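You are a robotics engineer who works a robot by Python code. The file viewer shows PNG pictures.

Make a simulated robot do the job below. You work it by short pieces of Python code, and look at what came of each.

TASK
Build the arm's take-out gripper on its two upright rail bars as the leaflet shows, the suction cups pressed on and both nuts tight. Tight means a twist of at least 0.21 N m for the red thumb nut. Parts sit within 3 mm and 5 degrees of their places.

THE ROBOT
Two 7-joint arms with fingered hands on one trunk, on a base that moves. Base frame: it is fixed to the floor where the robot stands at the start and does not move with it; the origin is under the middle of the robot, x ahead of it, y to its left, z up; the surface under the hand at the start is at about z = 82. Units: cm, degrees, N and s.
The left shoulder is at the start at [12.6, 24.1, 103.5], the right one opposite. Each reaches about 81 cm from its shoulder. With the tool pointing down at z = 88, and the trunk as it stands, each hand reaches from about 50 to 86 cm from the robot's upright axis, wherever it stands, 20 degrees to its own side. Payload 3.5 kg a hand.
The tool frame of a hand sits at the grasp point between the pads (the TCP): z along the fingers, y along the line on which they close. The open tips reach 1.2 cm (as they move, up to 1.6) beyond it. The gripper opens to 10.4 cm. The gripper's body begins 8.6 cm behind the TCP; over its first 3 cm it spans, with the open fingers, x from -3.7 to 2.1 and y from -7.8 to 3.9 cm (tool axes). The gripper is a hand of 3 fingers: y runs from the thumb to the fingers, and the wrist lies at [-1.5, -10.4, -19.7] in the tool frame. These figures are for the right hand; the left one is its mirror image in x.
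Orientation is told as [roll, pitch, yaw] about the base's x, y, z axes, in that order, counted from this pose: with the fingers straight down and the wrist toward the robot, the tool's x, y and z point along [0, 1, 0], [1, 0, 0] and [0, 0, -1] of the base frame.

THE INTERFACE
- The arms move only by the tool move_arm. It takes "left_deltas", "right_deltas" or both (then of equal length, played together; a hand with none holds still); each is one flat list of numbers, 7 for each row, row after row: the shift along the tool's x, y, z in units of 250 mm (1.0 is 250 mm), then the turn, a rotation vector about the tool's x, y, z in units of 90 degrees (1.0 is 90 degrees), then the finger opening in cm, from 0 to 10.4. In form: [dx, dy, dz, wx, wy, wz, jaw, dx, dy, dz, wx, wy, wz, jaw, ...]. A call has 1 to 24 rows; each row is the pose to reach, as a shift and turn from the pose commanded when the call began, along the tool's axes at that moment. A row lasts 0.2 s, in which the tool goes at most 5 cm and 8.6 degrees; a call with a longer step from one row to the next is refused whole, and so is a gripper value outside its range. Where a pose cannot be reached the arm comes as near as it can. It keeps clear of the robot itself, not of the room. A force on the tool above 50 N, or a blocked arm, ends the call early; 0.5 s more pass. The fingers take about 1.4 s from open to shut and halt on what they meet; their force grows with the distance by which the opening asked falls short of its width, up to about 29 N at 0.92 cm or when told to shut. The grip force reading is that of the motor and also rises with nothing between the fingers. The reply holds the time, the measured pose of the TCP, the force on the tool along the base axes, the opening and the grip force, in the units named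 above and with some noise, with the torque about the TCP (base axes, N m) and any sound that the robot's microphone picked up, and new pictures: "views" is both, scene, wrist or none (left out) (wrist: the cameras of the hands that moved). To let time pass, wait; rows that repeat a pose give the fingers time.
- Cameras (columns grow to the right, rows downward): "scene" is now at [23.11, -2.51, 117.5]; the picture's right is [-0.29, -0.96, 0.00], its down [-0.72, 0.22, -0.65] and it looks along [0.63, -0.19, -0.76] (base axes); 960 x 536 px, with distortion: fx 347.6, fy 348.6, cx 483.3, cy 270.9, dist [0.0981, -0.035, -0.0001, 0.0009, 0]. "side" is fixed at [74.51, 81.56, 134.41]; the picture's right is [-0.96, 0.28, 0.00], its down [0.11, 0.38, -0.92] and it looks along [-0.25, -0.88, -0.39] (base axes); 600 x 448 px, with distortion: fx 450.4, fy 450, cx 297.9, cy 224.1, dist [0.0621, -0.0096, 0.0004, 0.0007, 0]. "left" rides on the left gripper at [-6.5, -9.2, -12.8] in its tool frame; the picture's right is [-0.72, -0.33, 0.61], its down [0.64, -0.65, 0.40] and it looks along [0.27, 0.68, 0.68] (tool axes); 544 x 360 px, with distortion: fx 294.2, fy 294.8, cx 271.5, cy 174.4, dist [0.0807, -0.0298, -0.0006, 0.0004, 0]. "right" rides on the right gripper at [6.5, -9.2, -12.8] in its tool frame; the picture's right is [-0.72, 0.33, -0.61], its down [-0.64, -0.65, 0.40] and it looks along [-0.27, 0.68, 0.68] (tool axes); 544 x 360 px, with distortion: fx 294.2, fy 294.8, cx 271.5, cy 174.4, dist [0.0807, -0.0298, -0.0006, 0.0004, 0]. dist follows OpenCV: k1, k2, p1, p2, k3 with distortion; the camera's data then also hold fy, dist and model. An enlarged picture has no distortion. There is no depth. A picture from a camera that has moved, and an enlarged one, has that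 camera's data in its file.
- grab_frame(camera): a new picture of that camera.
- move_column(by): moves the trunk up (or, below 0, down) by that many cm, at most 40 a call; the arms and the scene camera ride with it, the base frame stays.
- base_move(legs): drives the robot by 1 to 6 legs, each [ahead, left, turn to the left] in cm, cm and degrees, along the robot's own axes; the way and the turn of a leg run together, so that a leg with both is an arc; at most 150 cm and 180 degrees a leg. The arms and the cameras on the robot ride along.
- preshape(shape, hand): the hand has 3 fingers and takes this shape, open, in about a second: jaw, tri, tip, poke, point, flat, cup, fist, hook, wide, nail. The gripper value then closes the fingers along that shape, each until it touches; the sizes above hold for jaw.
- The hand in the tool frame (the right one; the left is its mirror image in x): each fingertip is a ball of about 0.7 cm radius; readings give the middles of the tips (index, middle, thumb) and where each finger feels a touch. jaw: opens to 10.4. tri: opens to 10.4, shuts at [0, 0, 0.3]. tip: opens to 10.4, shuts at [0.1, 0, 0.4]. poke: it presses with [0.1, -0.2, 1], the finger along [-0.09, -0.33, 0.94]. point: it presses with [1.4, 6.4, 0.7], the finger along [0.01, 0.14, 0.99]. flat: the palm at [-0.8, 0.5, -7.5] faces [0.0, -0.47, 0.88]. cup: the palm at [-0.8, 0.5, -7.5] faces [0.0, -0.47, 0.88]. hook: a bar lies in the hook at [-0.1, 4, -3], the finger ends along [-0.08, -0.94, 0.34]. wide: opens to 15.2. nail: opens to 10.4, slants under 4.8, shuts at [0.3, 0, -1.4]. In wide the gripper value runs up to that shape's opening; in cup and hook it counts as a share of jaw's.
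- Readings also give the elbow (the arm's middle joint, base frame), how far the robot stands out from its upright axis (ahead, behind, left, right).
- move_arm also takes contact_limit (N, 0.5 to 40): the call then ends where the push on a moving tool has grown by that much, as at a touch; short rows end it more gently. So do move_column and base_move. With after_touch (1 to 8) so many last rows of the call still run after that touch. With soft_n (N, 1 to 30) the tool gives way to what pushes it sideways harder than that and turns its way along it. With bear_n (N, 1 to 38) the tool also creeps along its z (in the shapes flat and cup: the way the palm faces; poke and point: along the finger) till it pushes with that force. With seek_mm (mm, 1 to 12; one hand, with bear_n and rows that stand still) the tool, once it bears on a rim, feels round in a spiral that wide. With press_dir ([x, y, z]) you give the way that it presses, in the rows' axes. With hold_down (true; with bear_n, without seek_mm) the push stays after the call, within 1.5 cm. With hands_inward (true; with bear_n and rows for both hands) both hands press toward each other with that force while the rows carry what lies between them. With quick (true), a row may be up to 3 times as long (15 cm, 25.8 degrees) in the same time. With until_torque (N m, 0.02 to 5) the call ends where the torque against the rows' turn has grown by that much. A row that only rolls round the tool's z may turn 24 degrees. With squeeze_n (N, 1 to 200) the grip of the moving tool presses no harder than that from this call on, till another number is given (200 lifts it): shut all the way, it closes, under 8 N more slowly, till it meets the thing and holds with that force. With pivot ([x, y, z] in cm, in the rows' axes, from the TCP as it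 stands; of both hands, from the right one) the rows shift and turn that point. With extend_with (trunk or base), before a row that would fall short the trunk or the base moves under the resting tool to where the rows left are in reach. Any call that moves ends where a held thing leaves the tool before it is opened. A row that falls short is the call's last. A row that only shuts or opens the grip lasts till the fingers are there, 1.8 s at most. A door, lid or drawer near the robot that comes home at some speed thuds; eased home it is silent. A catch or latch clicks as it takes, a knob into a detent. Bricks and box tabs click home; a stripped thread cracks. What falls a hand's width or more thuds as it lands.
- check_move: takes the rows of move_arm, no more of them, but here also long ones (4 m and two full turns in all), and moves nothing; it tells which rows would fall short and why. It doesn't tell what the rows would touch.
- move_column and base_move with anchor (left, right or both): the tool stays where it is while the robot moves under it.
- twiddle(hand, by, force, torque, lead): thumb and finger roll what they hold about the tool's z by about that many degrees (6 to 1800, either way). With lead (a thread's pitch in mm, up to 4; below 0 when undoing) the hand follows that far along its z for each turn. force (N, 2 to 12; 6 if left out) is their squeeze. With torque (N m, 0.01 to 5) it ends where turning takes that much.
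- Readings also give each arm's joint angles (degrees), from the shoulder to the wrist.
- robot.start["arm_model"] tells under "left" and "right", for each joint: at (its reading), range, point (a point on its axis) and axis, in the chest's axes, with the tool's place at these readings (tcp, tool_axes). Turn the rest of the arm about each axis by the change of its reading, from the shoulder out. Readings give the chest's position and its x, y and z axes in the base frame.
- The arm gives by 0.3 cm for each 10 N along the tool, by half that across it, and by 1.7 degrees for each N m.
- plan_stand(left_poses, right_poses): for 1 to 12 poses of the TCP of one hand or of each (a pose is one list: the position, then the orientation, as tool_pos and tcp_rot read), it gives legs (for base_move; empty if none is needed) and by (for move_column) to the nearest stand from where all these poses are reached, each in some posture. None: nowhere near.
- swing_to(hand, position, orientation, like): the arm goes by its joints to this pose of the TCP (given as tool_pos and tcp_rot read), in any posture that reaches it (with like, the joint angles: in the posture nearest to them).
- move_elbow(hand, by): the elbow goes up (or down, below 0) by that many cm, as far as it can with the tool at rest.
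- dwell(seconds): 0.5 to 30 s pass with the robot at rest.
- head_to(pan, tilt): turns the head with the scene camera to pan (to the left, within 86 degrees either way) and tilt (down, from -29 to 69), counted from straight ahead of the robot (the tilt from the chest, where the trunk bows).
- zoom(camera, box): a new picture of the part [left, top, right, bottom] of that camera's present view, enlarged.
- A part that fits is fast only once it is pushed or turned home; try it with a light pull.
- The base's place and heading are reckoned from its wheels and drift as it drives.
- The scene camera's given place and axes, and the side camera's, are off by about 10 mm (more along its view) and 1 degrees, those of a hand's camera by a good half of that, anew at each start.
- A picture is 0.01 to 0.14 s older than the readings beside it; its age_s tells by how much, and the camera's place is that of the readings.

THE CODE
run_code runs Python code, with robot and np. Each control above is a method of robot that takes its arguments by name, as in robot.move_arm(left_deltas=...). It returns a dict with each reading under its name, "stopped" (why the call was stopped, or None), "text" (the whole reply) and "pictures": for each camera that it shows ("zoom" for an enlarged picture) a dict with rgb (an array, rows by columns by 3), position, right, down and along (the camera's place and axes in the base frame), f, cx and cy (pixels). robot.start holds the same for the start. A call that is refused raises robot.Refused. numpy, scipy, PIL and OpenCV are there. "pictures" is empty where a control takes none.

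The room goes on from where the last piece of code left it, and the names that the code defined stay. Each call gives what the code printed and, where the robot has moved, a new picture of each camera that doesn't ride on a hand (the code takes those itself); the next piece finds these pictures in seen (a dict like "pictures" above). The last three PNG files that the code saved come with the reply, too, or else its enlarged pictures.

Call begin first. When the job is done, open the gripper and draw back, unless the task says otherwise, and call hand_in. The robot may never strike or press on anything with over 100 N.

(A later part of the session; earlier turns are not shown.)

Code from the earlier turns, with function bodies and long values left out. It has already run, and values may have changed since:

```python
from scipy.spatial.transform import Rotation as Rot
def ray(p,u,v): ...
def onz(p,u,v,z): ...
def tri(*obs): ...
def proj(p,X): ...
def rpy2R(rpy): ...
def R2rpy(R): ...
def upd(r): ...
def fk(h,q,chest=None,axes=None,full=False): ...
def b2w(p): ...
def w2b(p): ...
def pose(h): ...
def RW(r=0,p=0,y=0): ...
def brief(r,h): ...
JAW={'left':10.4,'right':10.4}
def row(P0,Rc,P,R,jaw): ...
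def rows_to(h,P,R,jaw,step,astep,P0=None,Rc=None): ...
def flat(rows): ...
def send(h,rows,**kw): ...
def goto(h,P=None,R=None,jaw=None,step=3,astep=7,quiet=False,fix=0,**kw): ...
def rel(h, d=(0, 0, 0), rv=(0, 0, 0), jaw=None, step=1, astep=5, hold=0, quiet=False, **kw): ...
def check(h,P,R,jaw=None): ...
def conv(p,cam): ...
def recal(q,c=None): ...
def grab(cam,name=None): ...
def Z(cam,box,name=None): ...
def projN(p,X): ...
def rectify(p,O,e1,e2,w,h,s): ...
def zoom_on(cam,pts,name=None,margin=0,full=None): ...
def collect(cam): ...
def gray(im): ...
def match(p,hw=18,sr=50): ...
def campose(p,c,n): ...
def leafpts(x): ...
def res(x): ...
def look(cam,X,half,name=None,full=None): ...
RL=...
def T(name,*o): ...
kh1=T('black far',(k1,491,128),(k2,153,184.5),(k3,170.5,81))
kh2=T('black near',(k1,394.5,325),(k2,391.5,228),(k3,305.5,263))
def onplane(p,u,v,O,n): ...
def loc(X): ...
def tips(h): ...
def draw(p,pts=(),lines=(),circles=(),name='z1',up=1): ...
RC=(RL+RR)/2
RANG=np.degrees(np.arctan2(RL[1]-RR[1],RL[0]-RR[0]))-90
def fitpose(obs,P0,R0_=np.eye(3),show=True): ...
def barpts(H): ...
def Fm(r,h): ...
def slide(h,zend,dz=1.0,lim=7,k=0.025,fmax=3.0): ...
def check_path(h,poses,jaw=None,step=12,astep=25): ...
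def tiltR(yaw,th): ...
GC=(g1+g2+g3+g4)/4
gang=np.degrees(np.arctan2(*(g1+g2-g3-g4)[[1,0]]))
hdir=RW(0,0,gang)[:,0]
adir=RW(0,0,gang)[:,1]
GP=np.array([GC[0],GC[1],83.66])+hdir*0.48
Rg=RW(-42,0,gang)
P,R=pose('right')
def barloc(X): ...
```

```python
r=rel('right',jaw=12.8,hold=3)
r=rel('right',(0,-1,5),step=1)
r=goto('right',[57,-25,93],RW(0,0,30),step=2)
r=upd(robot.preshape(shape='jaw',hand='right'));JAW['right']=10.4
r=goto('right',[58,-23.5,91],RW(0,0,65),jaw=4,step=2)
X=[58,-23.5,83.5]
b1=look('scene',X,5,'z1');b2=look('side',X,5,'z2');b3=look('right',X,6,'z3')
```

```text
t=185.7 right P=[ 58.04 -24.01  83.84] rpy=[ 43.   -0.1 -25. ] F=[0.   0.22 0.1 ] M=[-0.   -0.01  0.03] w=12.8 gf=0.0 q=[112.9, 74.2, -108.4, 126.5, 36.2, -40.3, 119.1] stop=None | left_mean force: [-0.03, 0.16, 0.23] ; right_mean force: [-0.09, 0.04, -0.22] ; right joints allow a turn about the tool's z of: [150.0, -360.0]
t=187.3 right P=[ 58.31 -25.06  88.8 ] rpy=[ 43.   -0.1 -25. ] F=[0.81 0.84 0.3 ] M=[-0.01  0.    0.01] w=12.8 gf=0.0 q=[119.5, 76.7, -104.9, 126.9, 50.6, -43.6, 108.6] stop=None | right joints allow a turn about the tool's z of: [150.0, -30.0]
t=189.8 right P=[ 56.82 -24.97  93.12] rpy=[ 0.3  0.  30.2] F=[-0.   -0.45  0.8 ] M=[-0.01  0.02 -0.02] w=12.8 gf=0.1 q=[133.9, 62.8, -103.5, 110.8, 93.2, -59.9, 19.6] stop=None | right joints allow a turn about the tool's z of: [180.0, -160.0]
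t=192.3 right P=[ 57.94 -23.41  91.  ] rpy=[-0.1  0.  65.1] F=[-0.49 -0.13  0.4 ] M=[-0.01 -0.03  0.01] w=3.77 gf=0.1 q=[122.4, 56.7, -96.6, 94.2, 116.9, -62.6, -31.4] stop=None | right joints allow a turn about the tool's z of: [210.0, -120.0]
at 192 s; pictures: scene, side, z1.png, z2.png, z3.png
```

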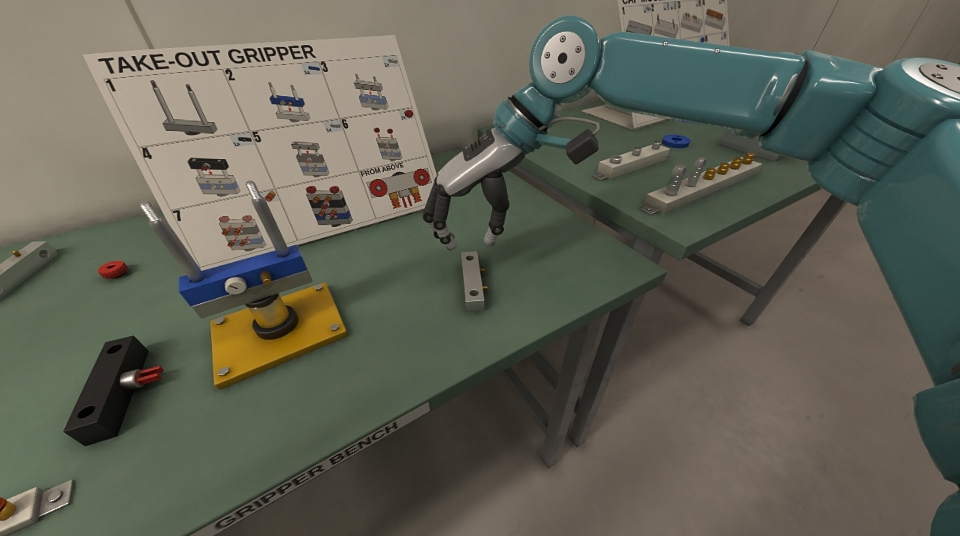

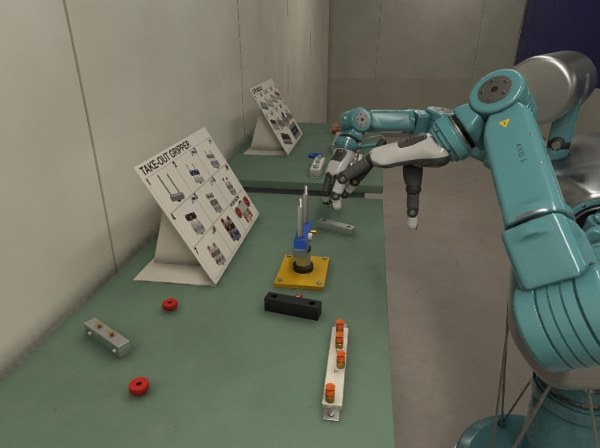

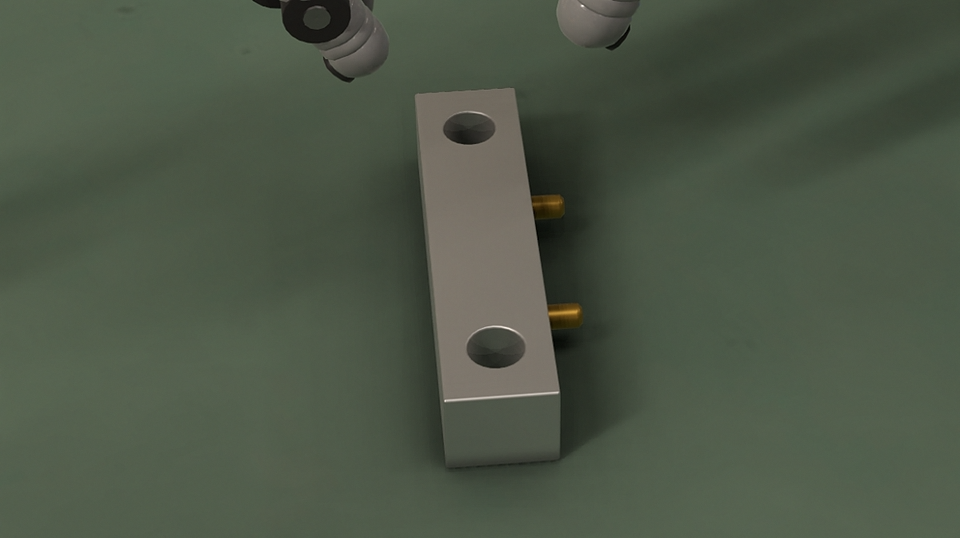

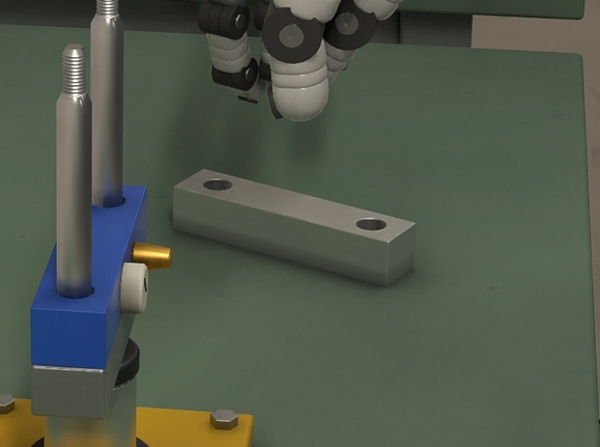

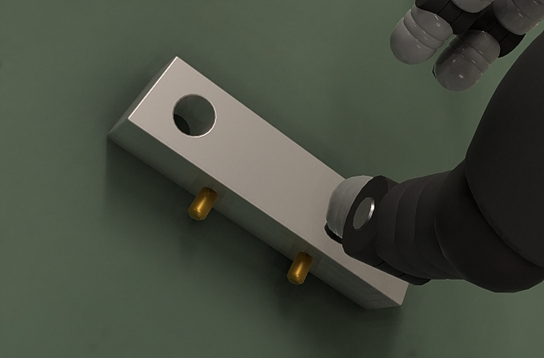

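```python
h1=T('far',(b1,469,128),(b2,217.5,185));h2=T('near',(b1,496,347),(b2,371,224.5),(b3,194.5,114.5))
GC=(h1+h2)/2;gang=np.degrees(np.arctan2(*(h1-h2)[[1,0]]));print(GC,gang)
Rg=RW(0,0,gang+90);GP=np.array([GC[0],GC[1],83.85])+Rg[:,0]*0.12
goto('right',GP+[0,0,2.5],Rg,jaw=3.8,step=1.5)
P,R=pose('right')
r=rel('right',GP-P,step=0.5,contact_limit=3)
assert not r['stopped']
r=rel('right',jaw=0,hold=3,squeeze_n=18)
r=rel('right',(0,0,3),step=0.8,hold=2)
p=look('right',pose('right')[0],5,'z1')
assert r['right_grip_width']>1.6
r=goto('right',[58,-20,100],RW(0,0,35),step=2,astep=5)
r=goto('right',[61,-14,106],RW(0,0,RANG+5),step=2,astep=5)
r=goto('right',[RC[0],RC[1]+0.1,105.0],RW(0,0,RANG),step=2,astep=5)
upd(robot.head_to(pan=0,tilt=25))
X=RC+[0,0,1.5]
v1=look('scene',X,4.5,'z2');v2=look('side',X,4.5,'z3')
```

```text
far [ 62.01 -25.46  84.28] [0. 0.]
near [ 54.77 -22.06  84.35] [0.08 0.04 0.1 ]
[ 58.39 -23.76  84.31] -25.093635589068363
t=193.5 right P=[ 58.19 -23.78  86.32] rpy=[-0.1  0.  65.1] F=[-0.36  0.27  0.  ] M=[ 0.    0.   -0.01] w=3.89 gf=0.0 q=[118.9, 57.5, -100.0, 95.2, 115.6, -56.8, -34.0] stop=None | right joints allow a turn about the tool's z of: [210.0, -130.0]
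t=195.0 right P=[ 58.3  -23.57  83.78] rpy=[-0.1  0.  65.1] F=[ 0.09 -0.18  0.3 ] M=[-0.01 -0.04  0.03] w=3.89 gf=0.1 q=[115.7, 57.3, -100.3, 95.2, 114.3, -54.1, -35.0] stop=None | right joints allow a turn about the tool's z of: [210.0, -140.0]
t=196.8 right P=[ 58.26 -23.61  83.77] rpy=[-0.1  0.  65.1] F=[-0.63 -0.09  0.2 ] M=[ 0.06 -0.01  0.02] w=2.08 gf=17.9 q=[115.7, 57.4, -100.3, 95.3, 114.3, -54.1, -35.0] stop=None | left_mean force: [0.1, 0.3, 0.02] ; right_mean force: [-0.25, 0.19, 0.05] ; right_touch: [[0.55, 1.18, 0.34], [-1.12, 1.16, 0.34], [0.0, -1.39, 0.32]] ; right joints allow a turn about the tool's z of: [210.0, -140.0]
t=198.0 right P=[ 58.39 -23.74  86.94] rpy=[-0.1  0.  65.1] F=[-0.27 -0.13 -2.  ] M=[-0.    0.03 -0.04] w=2.02 gf=18.0 q=[118.2, 57.1, -98.2, 94.7, 115.2, -58.0, -33.4] stop=None | left_mean force: [-0.16, 0.11, 0.13] ; right_mean force: [-0.14, -0.1, -1.4] ; right_touch: [[0.52, 1.22, 0.37], [-1.18, 1.22, 0.31], [0.0, -1.4, 0.26]] ; right joints allow a turn about the tool's z of: [200.0, -130.0]
t=199.9 right P=[ 58.13 -20.06  99.89] rpy=[-0.1 -0.1 34.5] F=[-0.44  0.45 -1.7 ] M=[-0.01 -0.04 -0.03] w=2.02 gf=18.3 q=[139.7, 51.8, -101.0, 101.9, 101.9, -64.4, 17.2] stop=None | right_touch: [[0.56, 1.18, 0.35], [-1.05, 1.22, 0.29], [0.07, -1.45, 0.32]] ; right joints allow a turn about the tool's z of: [160.0, -100.0]
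t=201.6 right P=[ 60.97 -13.89 106.11] rpy=[-0.   0.1  6.3] F=[-0.54 -0.49 -1.5 ] M=[0. 0. 0.] w=2.02 gf=18.0 q=[149.5, 31.9, -104.9, 90.5, 96.4, -74.6, 52.2] stop=None | right_touch: [[0.52, 1.16, 0.47], [-1.13, 1.23, 0.27], [-0.01, -1.41, 0.32]] ; right joints allow a turn about the tool's z of: [100.0, -100.0]
t=204.2 right P=[ 63.17   2.05 104.92] rpy=[0.2 0.1 1.3] F=[ 0.09 -0.63 -1.8 ] M=[-0.01  0.02 -0.02] w=2.02 gf=18.1 q=[145.2, 2.0, -105.0, 66.2, 97.2, -75.8, 62.4] stop=None | right_touch: [[0.5, 1.15, 0.36], [-1.12, 1.19, 0.33], [-0.01, -1.41, 0.29]] ; right joints allow a turn about the tool's z of: [40.0, -80.0]
at 206 s; pictures: scene, side, z1.png, z2.png, z3.png
```

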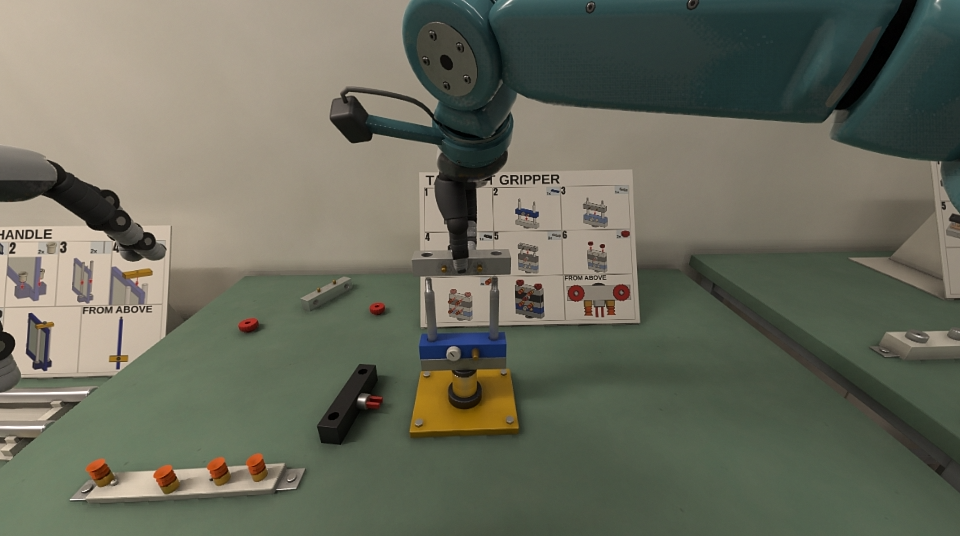

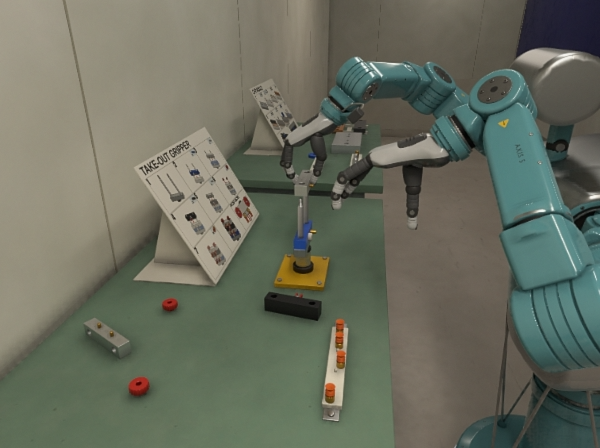

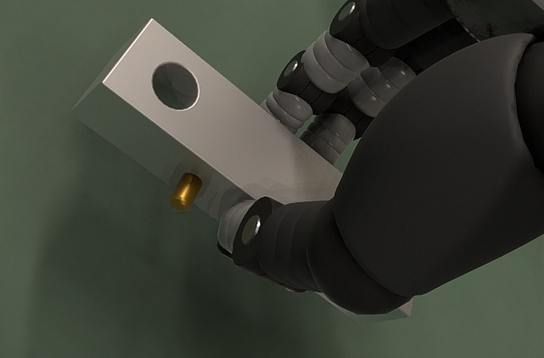

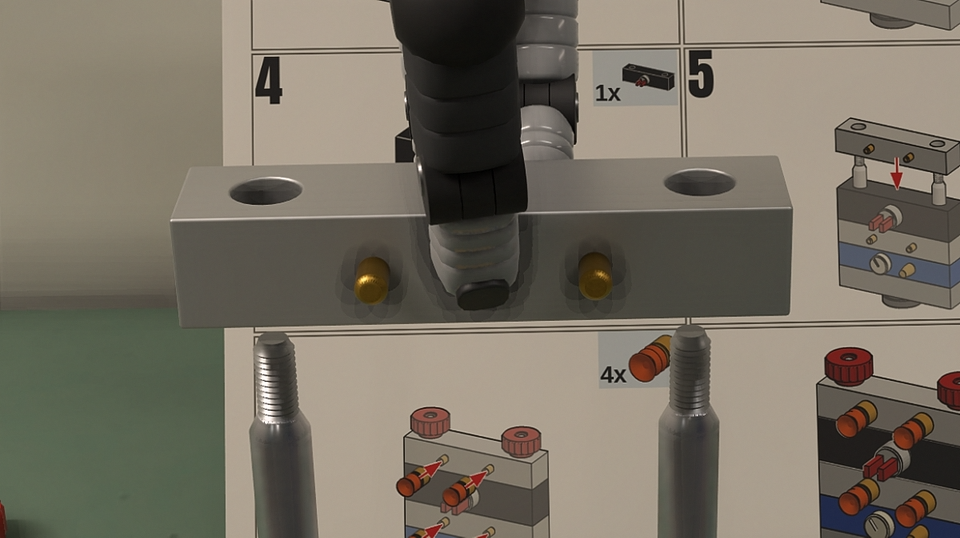

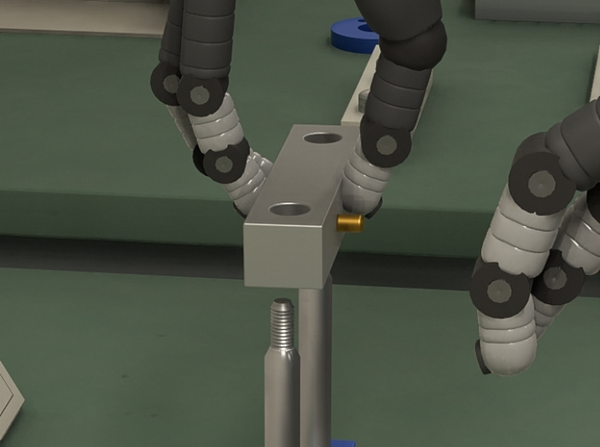

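```python
m=barpts(2.12)
obs=[(v1,m['hL'],(266,190.5)),(v1,m['hR'],(699.5,182)),(v1,m['TFL'],(170,220)),(v1,m['TFR'],(792,207)),(v1,m['TBL'],(189,167)),(v1,m['TBR'],(778,156)),(v1,m['BFL'],(180,327)),(v1,m['BFR'],(790,314)),
(v2,m['hL'],(290.5,209)),(v2,m['hR'],(322.5,138)),(v2,m['TBL'],(244,223)),(v2,m['TFL'],(322,226)),(v2,m['BBL'],(245,286)),(v2,m['BFL'],(322,289)),(v2,m['TBR'],(293,124))]
Pb,Rb_=fitpose(obs,RC+[0,0,2])
rl=T('railL',(v1,273,338),(v2,281.5,301))
off=Pb+Rb_@[0,0,-1.06]-(RC+rl-RL);print(off)
rv=Rot.from_matrix(Rot.from_euler('z',RANG,degrees=True).as_matrix()@Rb_.T).as_rotvec(degrees=True);print(rv)
assert np.abs(off[:2]).max()<0.5 and np.abs(rv).max()<3
r=rel('right',(-off[0],-off[1],-0.6),rv=rv,step=0.5,hold=2)
r=rel('right',(0,0,-2.2),step=0.4,contact_limit=4,hold=2)
X=RC+[0,0,-1]
v1=look('scene',X,4.5,'z1');v2=look('side',X,4.5,'z2')
```

```text
pos [ 63.13   1.86 104.28] rpy [-0.42  0.82  1.27] res [0.01 0.01 0.01 0.02 0.04 0.03 0.02 0.03 0.02 0.02 0.03 0.03 0.03 0.05
 0.01]
railL [ 63.31   5.98 102.16] [0. 0.]
[-0.27 -0.13  1.06]
[ 0.44 -0.81 -0.16]
t=206.4 right P=[ 63.35   2.24 104.53] rpy=[ 0.7 -0.7  1.3] F=[-0.49 -0.35 -2.  ] M=[ 0.    0.01 -0.01] w=2.02 gf=17.5 q=[144.8, 2.3, -105.3, 67.5, 96.1, -74.5, 63.8] stop=None | left_mean force: [-0.04, 0.38, 0.14] ; right_mean force: [0.09, 0.09, -1.88] ; right_touch: [[0.51, 1.15, 0.38], [-1.08, 1.24, 0.33], [0.0, -1.4, 0.27]] ; right joints allow a turn about the tool's z of: [50.0, -90.0]
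t=208.2 right P=[ 63.46   2.2  102.21] rpy=[ 0.7 -0.6  1.3] F=[-0.13  0.27 -1.4 ] M=[-0.    0.01  0.  ] w=1.97 gf=18.2 q=[143.1, 3.1, -106.2, 70.7, 94.0, -72.7, 66.6] stop=None | left_mean force: [-0.07, -0.12, 0.39] ; right_mean force: [0.37, -0.08, -1.47] ; right_touch: [[0.51, 1.22, 0.44], [-1.19, 1.29, 0.38], [0.01, -1.39, 0.33]] ; right joints allow a turn about the tool's z of: [50.0, -90.0]
at 208 s; pictures: scene, side, z1.png, z2.png
```

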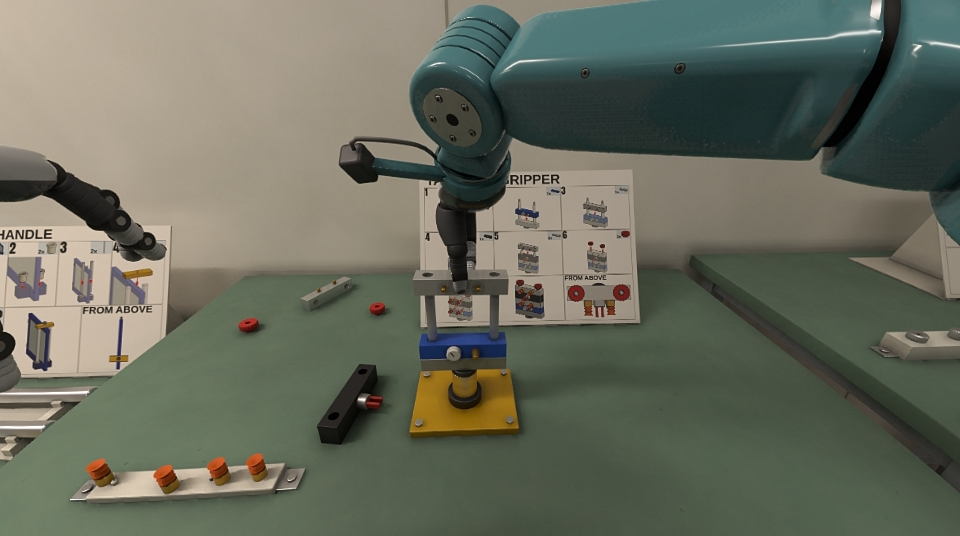

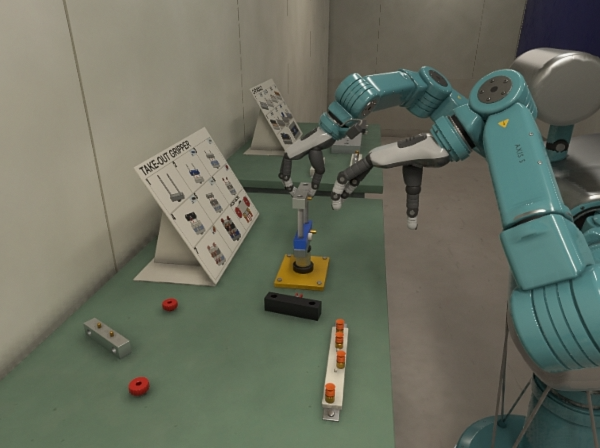

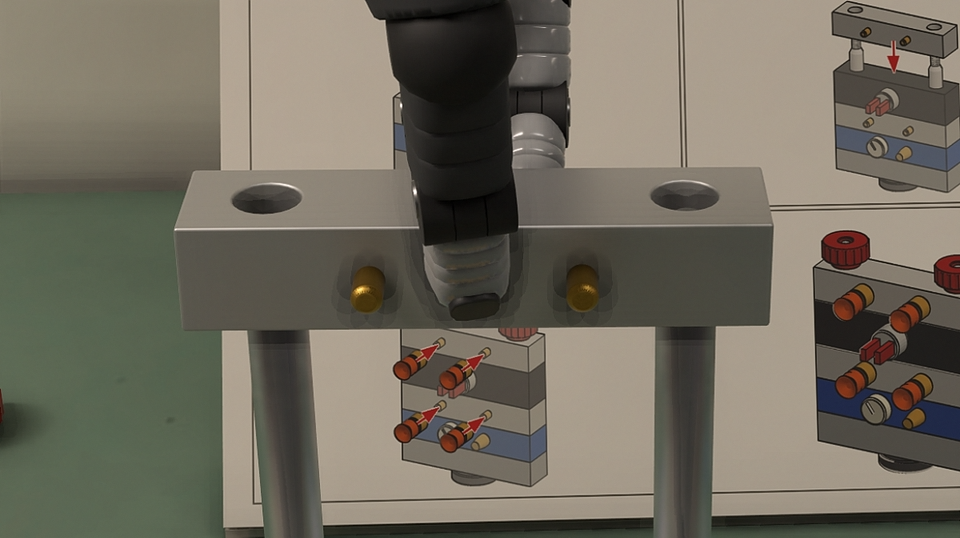

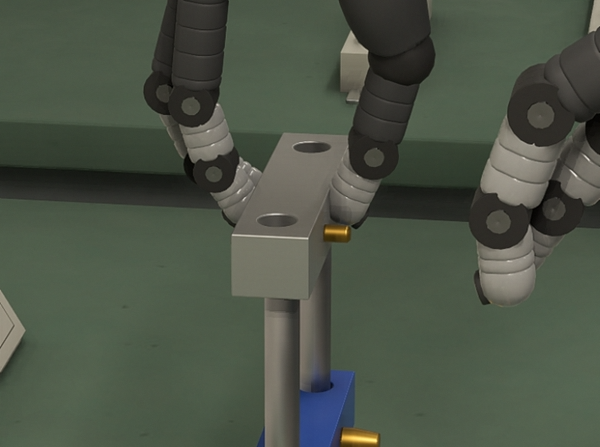

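```python
r=rel('right',rv=(-0.4,0,0),quiet=True)
r=slide('right',94.7,fmax=1.5)
P,R=pose('right');print(P)
v1=look('scene',RC+[0,0,-6],6,'z1')
if P[2]<95.3:
    r=rel('right',jaw=4.0,hold=3)
    r=rel('right',(0,0,13),step=1.2,contact_limit=8)
X=RC+[0,0,-6]
v1=look('scene',X,7,'z2');v2=look('side',X,8,'z3')
```

```text
[ 63.45   2.21 102.21] [-0.09  0.09 -1.4 ] [ 0.03  0.   -0.01] 1.96 
[ 63.47   2.25 101.21] [-1.42 -0.78 -1.3 ] [-0.03  0.02 -0.02] 1.95 
[ 63.57   2.33 100.16] [-2.93 -1.77 -0.45] [-0.04  0.   -0.06] 1.9 
[63.35  2.29 99.37] [ 0.35 -0.13 -1.37] [ 0.04  0.01 -0.04] 1.91 
[63.54  2.13 98.13] [-0.13 -0.4  -2.  ] [-0.03  0.01 -0.02] 1.91 
[63.51  2.22 97.21] [-0.52 -0.1  -1.26] [-0.01  0.    0.01] 1.91 
[63.42  2.26 96.23] [ 0.74 -1.62 -1.2 ] [0. 0. 0.] 1.91 
[63.5   2.07 95.04] [ 0.06  0.12 -1.8 ] [-0.03 -0.    0.01] 1.91 
[63.49  2.07 95.01] [-0.42  0.03  2.81] [ 0.02 -0.04  0.02] 1.91 
[63.49  2.07 95.01]
t=222.5 right P=[63.48  2.07 95.01] rpy=[ 0.2 -0.6  1.3] F=[-0.22  0.23  0.4 ] M=[-0.01  0.03  0.  ] w=3.87 gf=0.0 q=[138.8, 4.3, -110.9, 79.0, 87.7, -67.1, 75.4] stop=None | left_mean force: [0.2, -0.36, -0.16] ; right_mean force: [-0.07, -0.08, 0.28] ; right joints allow a turn about the tool's z of: [60.0, -100.0]
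t=228.2 right P=[ 63.4    2.15 107.62] rpy=[ 0.3 -0.6  1.3] F=[-0.4  -0.09 -0.4 ] M=[-0.04  0.    0.04] w=3.87 gf=0.1 q=[146.6, 0.4, -102.7, 60.5, 97.8, -78.8, 58.3] stop=None | right joints allow a turn about the tool's z of: [40.0, -80.0]
at 228 s; pictures: scene, side, z1.png, z2.png, z3.png
```

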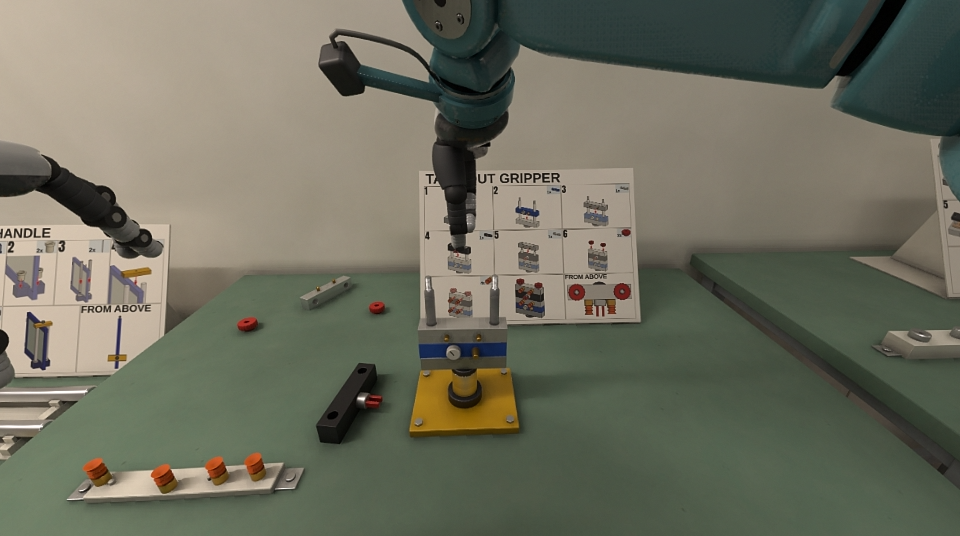

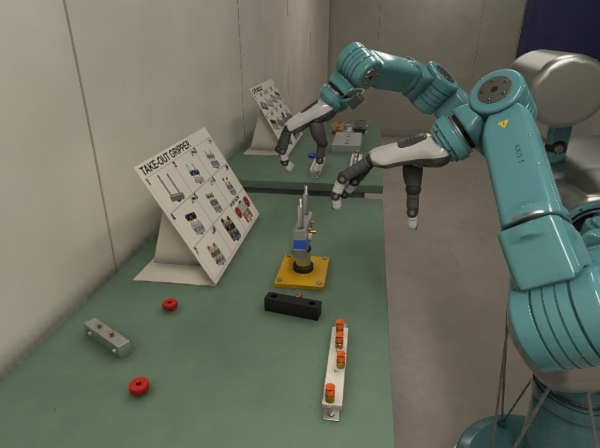

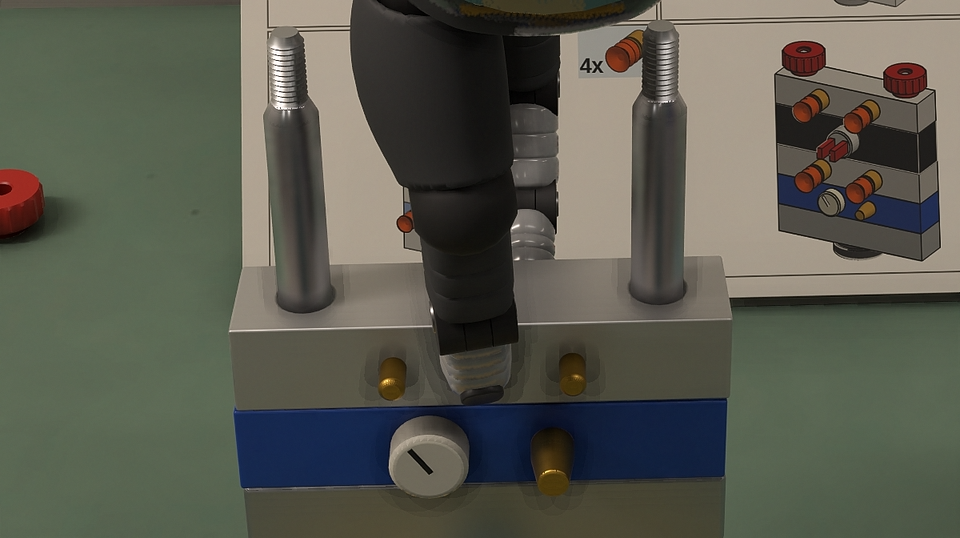

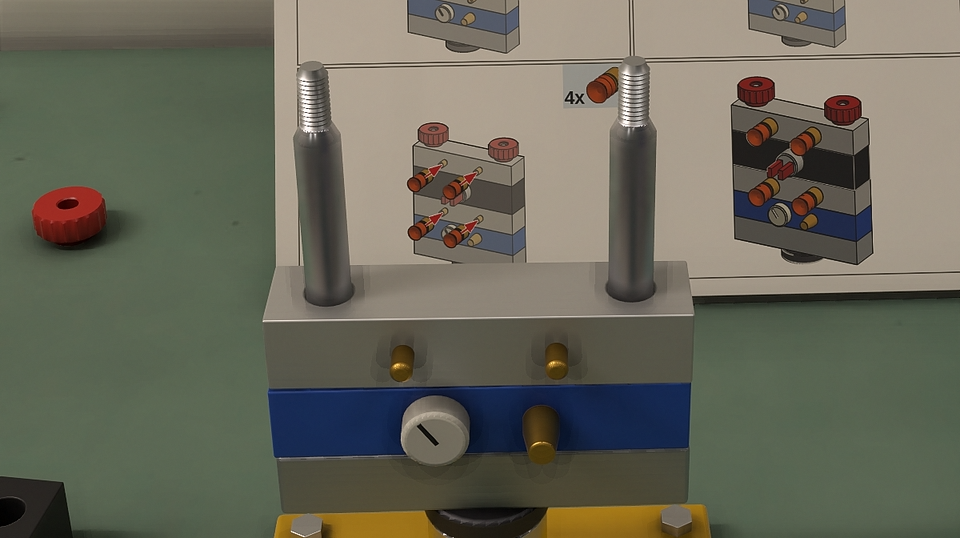

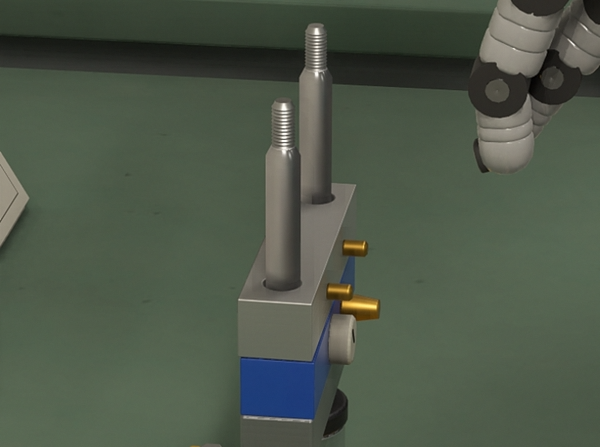

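```python
goto('right',[56,-18,108],RW(0,-10,10),step=2.5)
goto('right',[52,-24,102],RW(0,-15,25),step=2.5)
KC=(kh1+kh2)/2;kang=np.degrees(np.arctan2(*(kh1-kh2)[[1,0]]));print(KC,kang)
Rk=RW(28,0,kang);hdir=RW(0,0,kang)[:,0];adir=RW(0,0,kang)[:,1]
GP=np.array([KC[0],KC[1],84.0])-hdir*0.25
Rk2=RW(28,0,RANG-90)
goto('left',[58,24,104],RW(0,0,0),step=2.5)
check_path('left',[(GP+[0,0,10],Rk),(GP,Rk),([60,20,100],Rk),([60,18,106],RW(28,0,-50)),([63.3,2,106],Rk2),([63.3,2,97],Rk2)])
r=upd(robot.preshape(shape='wide',hand='left'));JAW['left']=15.2
r=rel('left',jaw=12.6,hold=3);print(r['left_fingertips'])
```

```text
t=230.4 right P=[ 55.76 -18.12 107.98] rpy=[ -0.2 -10.4   9.8] F=[-1.03  0.27  0.1 ] M=[0.01 0.03 0.04] w=3.87 gf=0.0 q=[150.0, 48.8, -96.4, 112.1, 86.7, -75.9, 56.5] stop=None | right joints allow a turn about the tool's z of: [140.0, -130.0]
t=231.6 right P=[ 52.21 -23.73 102.16] rpy=[  0.1 -14.7  24.9] F=[-1.17 -0.57 -0.4 ] M=[-0.    0.05 -0.05] w=3.87 gf=0.0 q=[142.7, 72.4, -95.2, 126.4, 87.7, -62.2, 35.5] stop=None | right joints allow a turn about the tool's z of: [160.0, -190.0]
[62.8  17.76 85.06] -8.389777117729336
t=233.0 left P=[ 58.    24.12 103.82] rpy=[ 0.   0.  -0.2] F=[ 0.09 -0.18  0.4 ] M=[-0.01 -0.02  0.02] w=10.37 gf=0.0 q=[114.0, 47.3, -57.0, 103.8, 72.2, -103.4, 48.2] stop=None | left joints allow a turn about the tool's z of: [110.0, -120.0]
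10 every row is in reach
t=235.8 left P=[ 58.02  24.18 103.79] rpy=[ 0.  -0.3 -0.2] F=[ 0.27 -0.09  0.9 ] M=[ 0.02  0.01 -0.01] w=12.54 gf=0.1 q=[113.9, 47.6, -56.9, 104.0, 72.1, -103.2, 48.2] stop=None | left_mean force: [-0.12, -0.15, -0.11] ; right_mean force: [-0.15, 0.05, 0.03] ; left joints allow a turn about the tool's z of: [110.0, -120.0]
[[-0.6, 7.01, -0.41], [1.09, 7.09, -0.28], [0.05, -7.01, -0.34]]
at 236 s; pictures: scene, side
```

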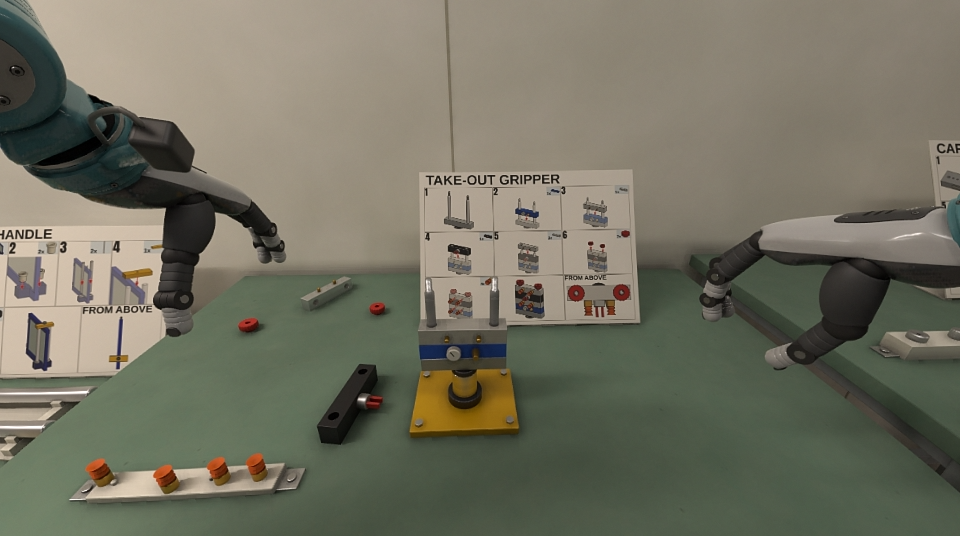

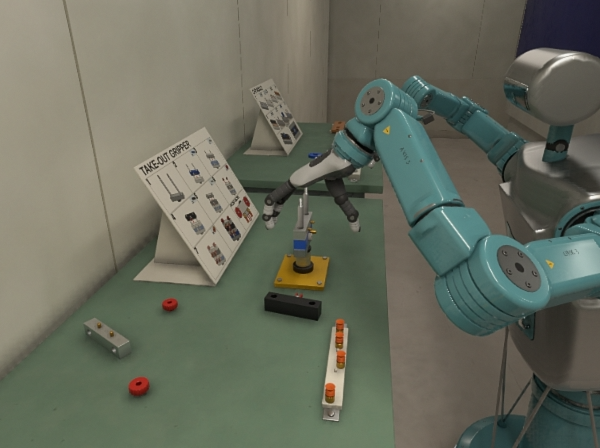

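```python
upd(robot.head_to(pan=15,tilt=40))
goto('left',GP+[0,2,9],Rk,step=2,astep=5)
goto('left',GP+[0,0,3],Rk,step=1.2,contact_limit=6)
P,R=pose('left')
r=rel('left',GP-P,step=0.4,contact_limit=3)
def barloc(X): d=X-np.array([KC[0],KC[1],83.57]);return np.c_[d@adir,d@hdir,d[:,2]]
print(barloc(tips('left')))
p=look('left',GP,7,'z1');p=look('scene',GP+[0,-3,4],10,'z2');p=look('side',GP,6,'z3')
```

```text
t=238.8 left P=[62.55 19.32 93.02] rpy=[28.   0.2 -8.3] F=[-0.71  0.76 -0.4 ] M=[0.03 0.01 0.01] w=12.53 gf=0.1 q=[110.6, 32.9, -77.5, 103.4, 49.3, -102.8, 42.6] stop=None | left joints allow a turn about the tool's z of: [120.0, -110.0]
t=241.7 left P=[62.95 17.48 87.09] rpy=[27.9  0.2 -8.2] F=[-0.58  0.05  0.2 ] M=[0.01 0.   0.01] w=12.53 gf=0.0 q=[104.6, 30.6, -81.8, 102.9, 43.5, -99.0, 47.6] stop=None | left joints allow a turn about the tool's z of: [120.0, -110.0]
t=243.7 left P=[62.77 17.73 84.29] rpy=[27.9  0.2 -8.2] F=[-0.09  0.63 -0.2 ] M=[0.03 0.   0.04] w=12.53 gf=0.0 q=[101.2, 31.3, -83.3, 103.8, 40.3, -97.2, 49.3] stop=None | left joints allow a turn about the tool's z of: [130.0, -120.0]
[[ 6.99 -0.74  0.78]
 [ 7.07  0.82  1.45]
 [-7.14 -0.2   1.15]]
at 244 s; pictures: scene, side, z1.png, z2.png, z3.png
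```

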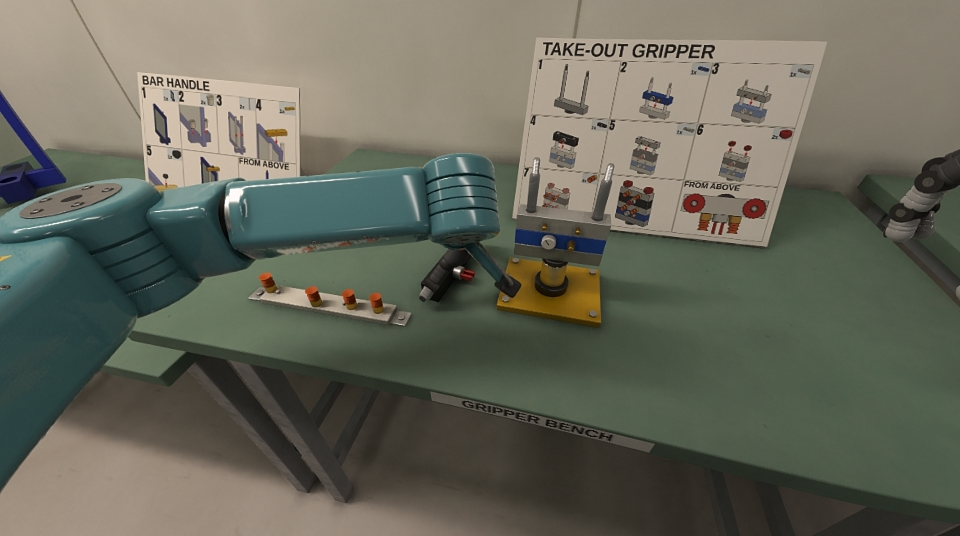

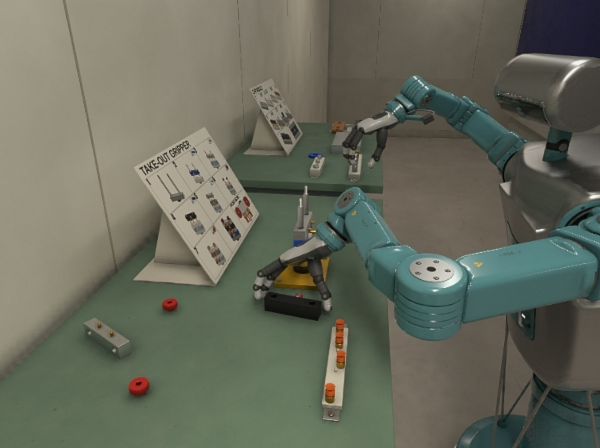

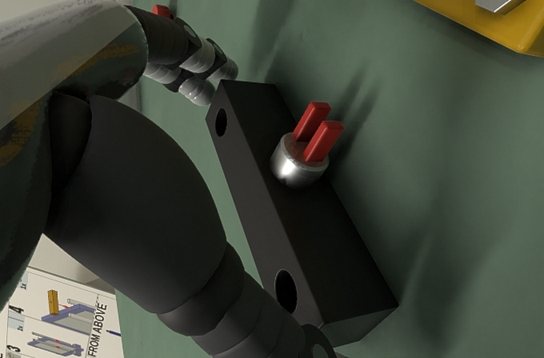

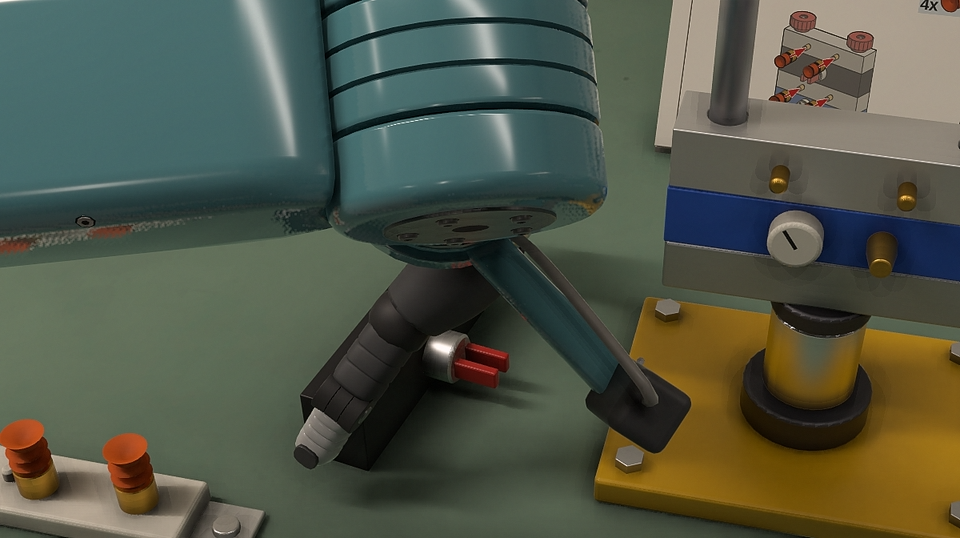

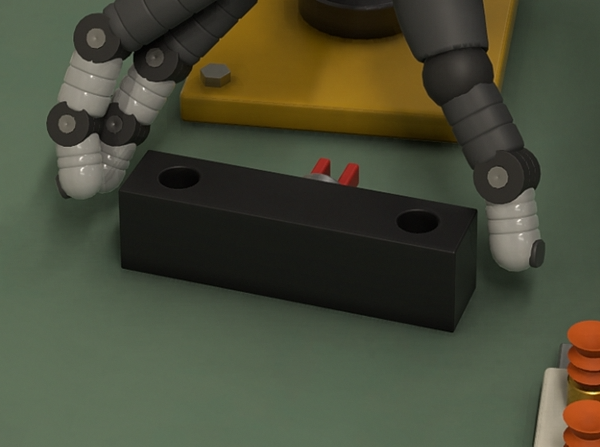

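```python
r=rel('left',-hdir*0.25+[0,0,-0.6],step=0.3,contact_limit=3)
r=rel('left',jaw=11.6,hold=2)
r=rel('left',jaw=8,hold=4,squeeze_n=20)
print(barloc(tips('left')))
p=look('left',GP,7,'z1')
r=rel('left',(0,0.3,2),step=0.4,hold=2)
p=look('left',GP+[0,0.3,2],7,'z2');p=look('side',GP+[0,0,2],6,'z3')
```

```text
t=244.8 left P=[62.79 17.21 83.45] rpy=[27.9  0.2 -8.2] F=[-0.04  0.54  0.2 ] M=[-0.02 -0.01  0.02] w=12.53 gf=0.0 q=[100.6, 30.7, -83.6, 103.5, 39.6, -97.1, 49.9] stop=None | left joints allow a turn about the tool's z of: [130.0, -120.0]
t=246.5 left P=[62.81 17.19 83.46] rpy=[27.9  0.1 -8.2] F=[-0.71  0.54  0.1 ] M=[-0.01 -0.02 -0.04] w=11.66 gf=2.4 q=[100.6, 30.7, -83.6, 103.6, 39.6, -97.1, 49.9] stop=None | left_mean force: [-0.24, -0.21, 0.46] ; left_touch: [[-0.38, 5.46, -0.52], -, [-0.1, -5.73, -1.73]] ; right_mean force: [0.01, -0.1, -0.17] ; left joints allow a turn about the tool's z of: [130.0, -120.0]
t=247.9 left P=[62.7  17.27 83.64] rpy=[27.9  0.  -8.3] F=[-0.68 -0.89  1.9 ] M=[-0.04 -0.06 -0.02] w=11.21 gf=19.8 q=[100.6, 30.7, -83.6, 103.6, 39.6, -97.1, 49.9] stop=None | left_mean force: [-0.63, -0.43, 1.27] ; left_touch: [[-0.52, 5.71, 0.02], [1.1, 5.56, 0.24], [-0.03, -5.55, -0.92]] ; right_mean force: [0.21, 0.03, 0.12] ; left joints allow a turn about the tool's z of: [130.0, -120.0]
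[[ 6.11 -1.03 -0.3 ]
 [ 6.1   0.57  0.34]
 [-6.04 -0.56  0.06]]
t=249.9 left P=[62.78 17.66 85.58] rpy=[27.8  0.1 -8.2] F=[-0.08  1.07 -2.1 ] M=[-0.01  0.04  0.03] w=9.58 gf=20.3 q=[103.7, 31.4, -83.2, 104.1, 42.6, -98.0, 49.0] stop=None | left_mean force: [-0.12, 0.11, -1.74] ; left_touch: [[-0.15, 4.37, 0.77], [1.13, 5.98, 0.31], [-0.11, -5.07, -0.81]] ; right_mean force: [-0.26, -0.01, 0.15] ; left joints allow a turn about the tool's z of: [130.0, -120.0]
at 250 s; pictures: scene, side, z1.png, z2.png, z3.png
```

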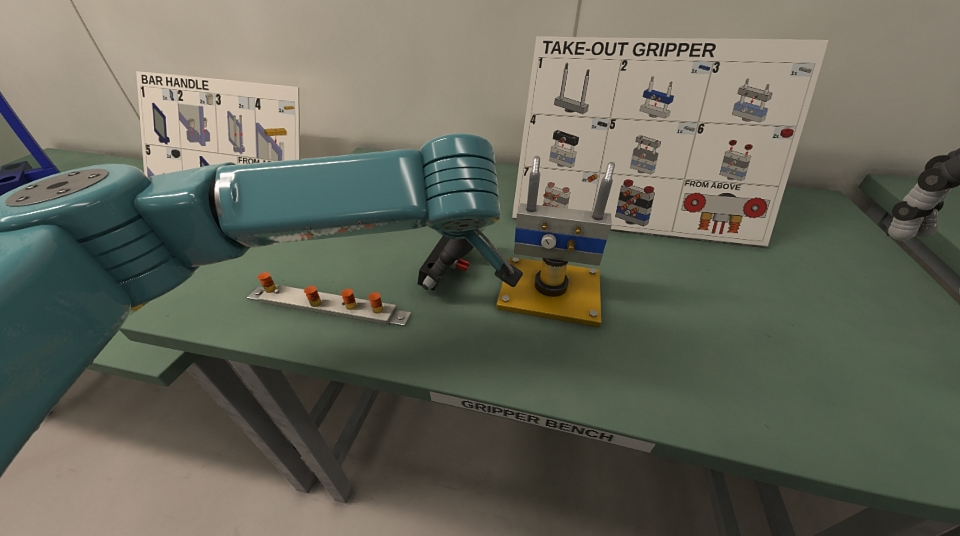

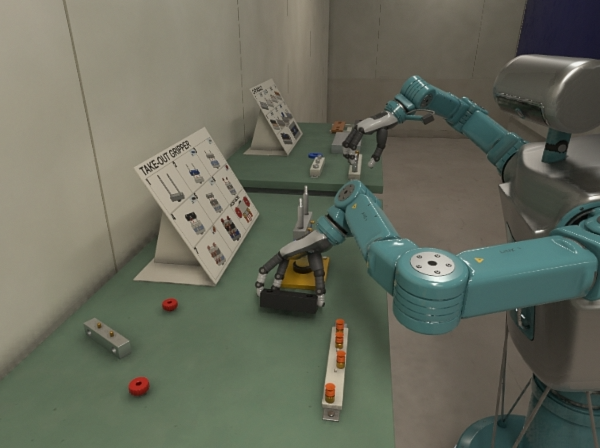

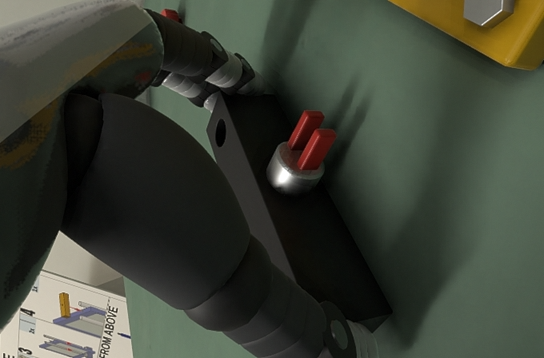

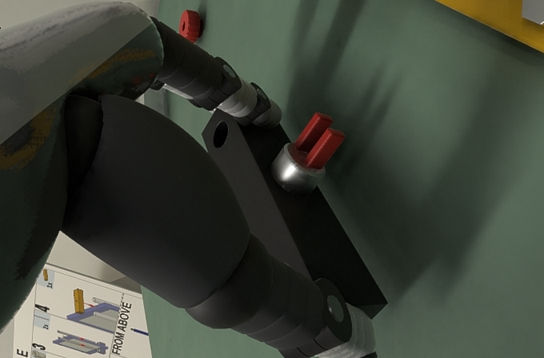

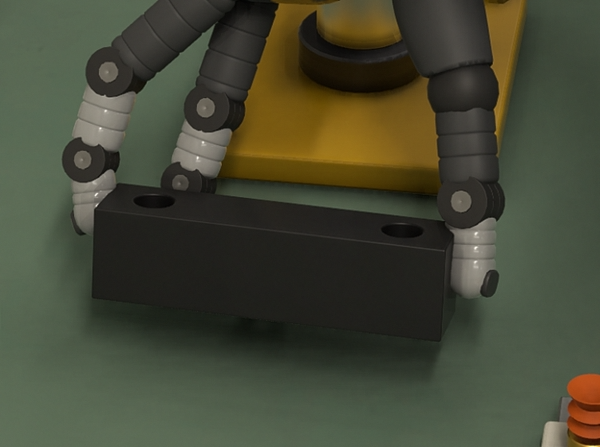

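```python
r=rel('left',(0,1,-0.9),step=0.4)
P,R=pose('left')
r=goto('left',[64,21,P[2]],RW(28,0,-85),step=1,astep=4)
p=look('side',pose('left')[0],6,'z1')
r=rel('left',(0,0,-1.6),step=0.2,contact_limit=2.5)
p=look('scene',pose('left')[0],6,'z2');p=look('left',pose('left')[0],6,'z3')
```

```text
t=251.1 left P=[62.87 18.71 84.52] rpy=[27.8  0.1 -8.2] F=[-0.26  0.76 -2.3 ] M=[ 0.    0.02 -0.04] w=9.59 gf=19.2 q=[102.6, 33.1, -83.5, 104.6, 41.6, -96.6, 48.7] stop=None | left_touch: [[-0.1, 4.44, 0.84], [1.02, 6.06, 0.24], [0.16, -4.97, -1.04]] ; left joints allow a turn about the tool's z of: [130.0, -120.0]
t=255.6 left P=[63.84 21.15 84.66] rpy=[ 28.    0.3 -85.2] F=[-0.27  0.31 -2.5 ] M=[0.   0.01 0.02] w=9.56 gf=19.7 q=[99.7, 55.3, -79.1, 97.2, 96.9, -51.1, -57.0] stop=None | left_touch: [[-0.05, 4.27, 0.77], [1.14, 6.0, 0.33], [-0.01, -5.13, -0.99]] ; left joints allow a turn about the tool's z of: [150.0, -140.0]
t=257.1 left P=[63.82 21.08 84.25] rpy=[ 28.    0.2 -85.1] F=[ 0.5   0.58 -0.8 ] M=[-0.07  0.02 -0.01] w=9.57 gf=20.0 q=[99.0, 55.3, -79.0, 97.1, 96.6, -50.6, -57.2] stop=stopped in row 5 (left hand): the force on the tool changed by as much as was asked; the commanded pose now lies on the row's line, as far along as the tool got | left_touch: [[0.03, 4.33, 0.81], [1.21, 6.02, 0.42], [-0.01, -5.15, -1.21]] ; left joints allow a turn about the tool's z of: [150.0, -140.0] ; stopped in row 5 (left hand): the force on the tool changed by as much as was asked; the commanded pose now lies on the row's line, as far along as the tool got
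at 257 s; pictures: scene, side, z1.png, z2.png, z3.png
```

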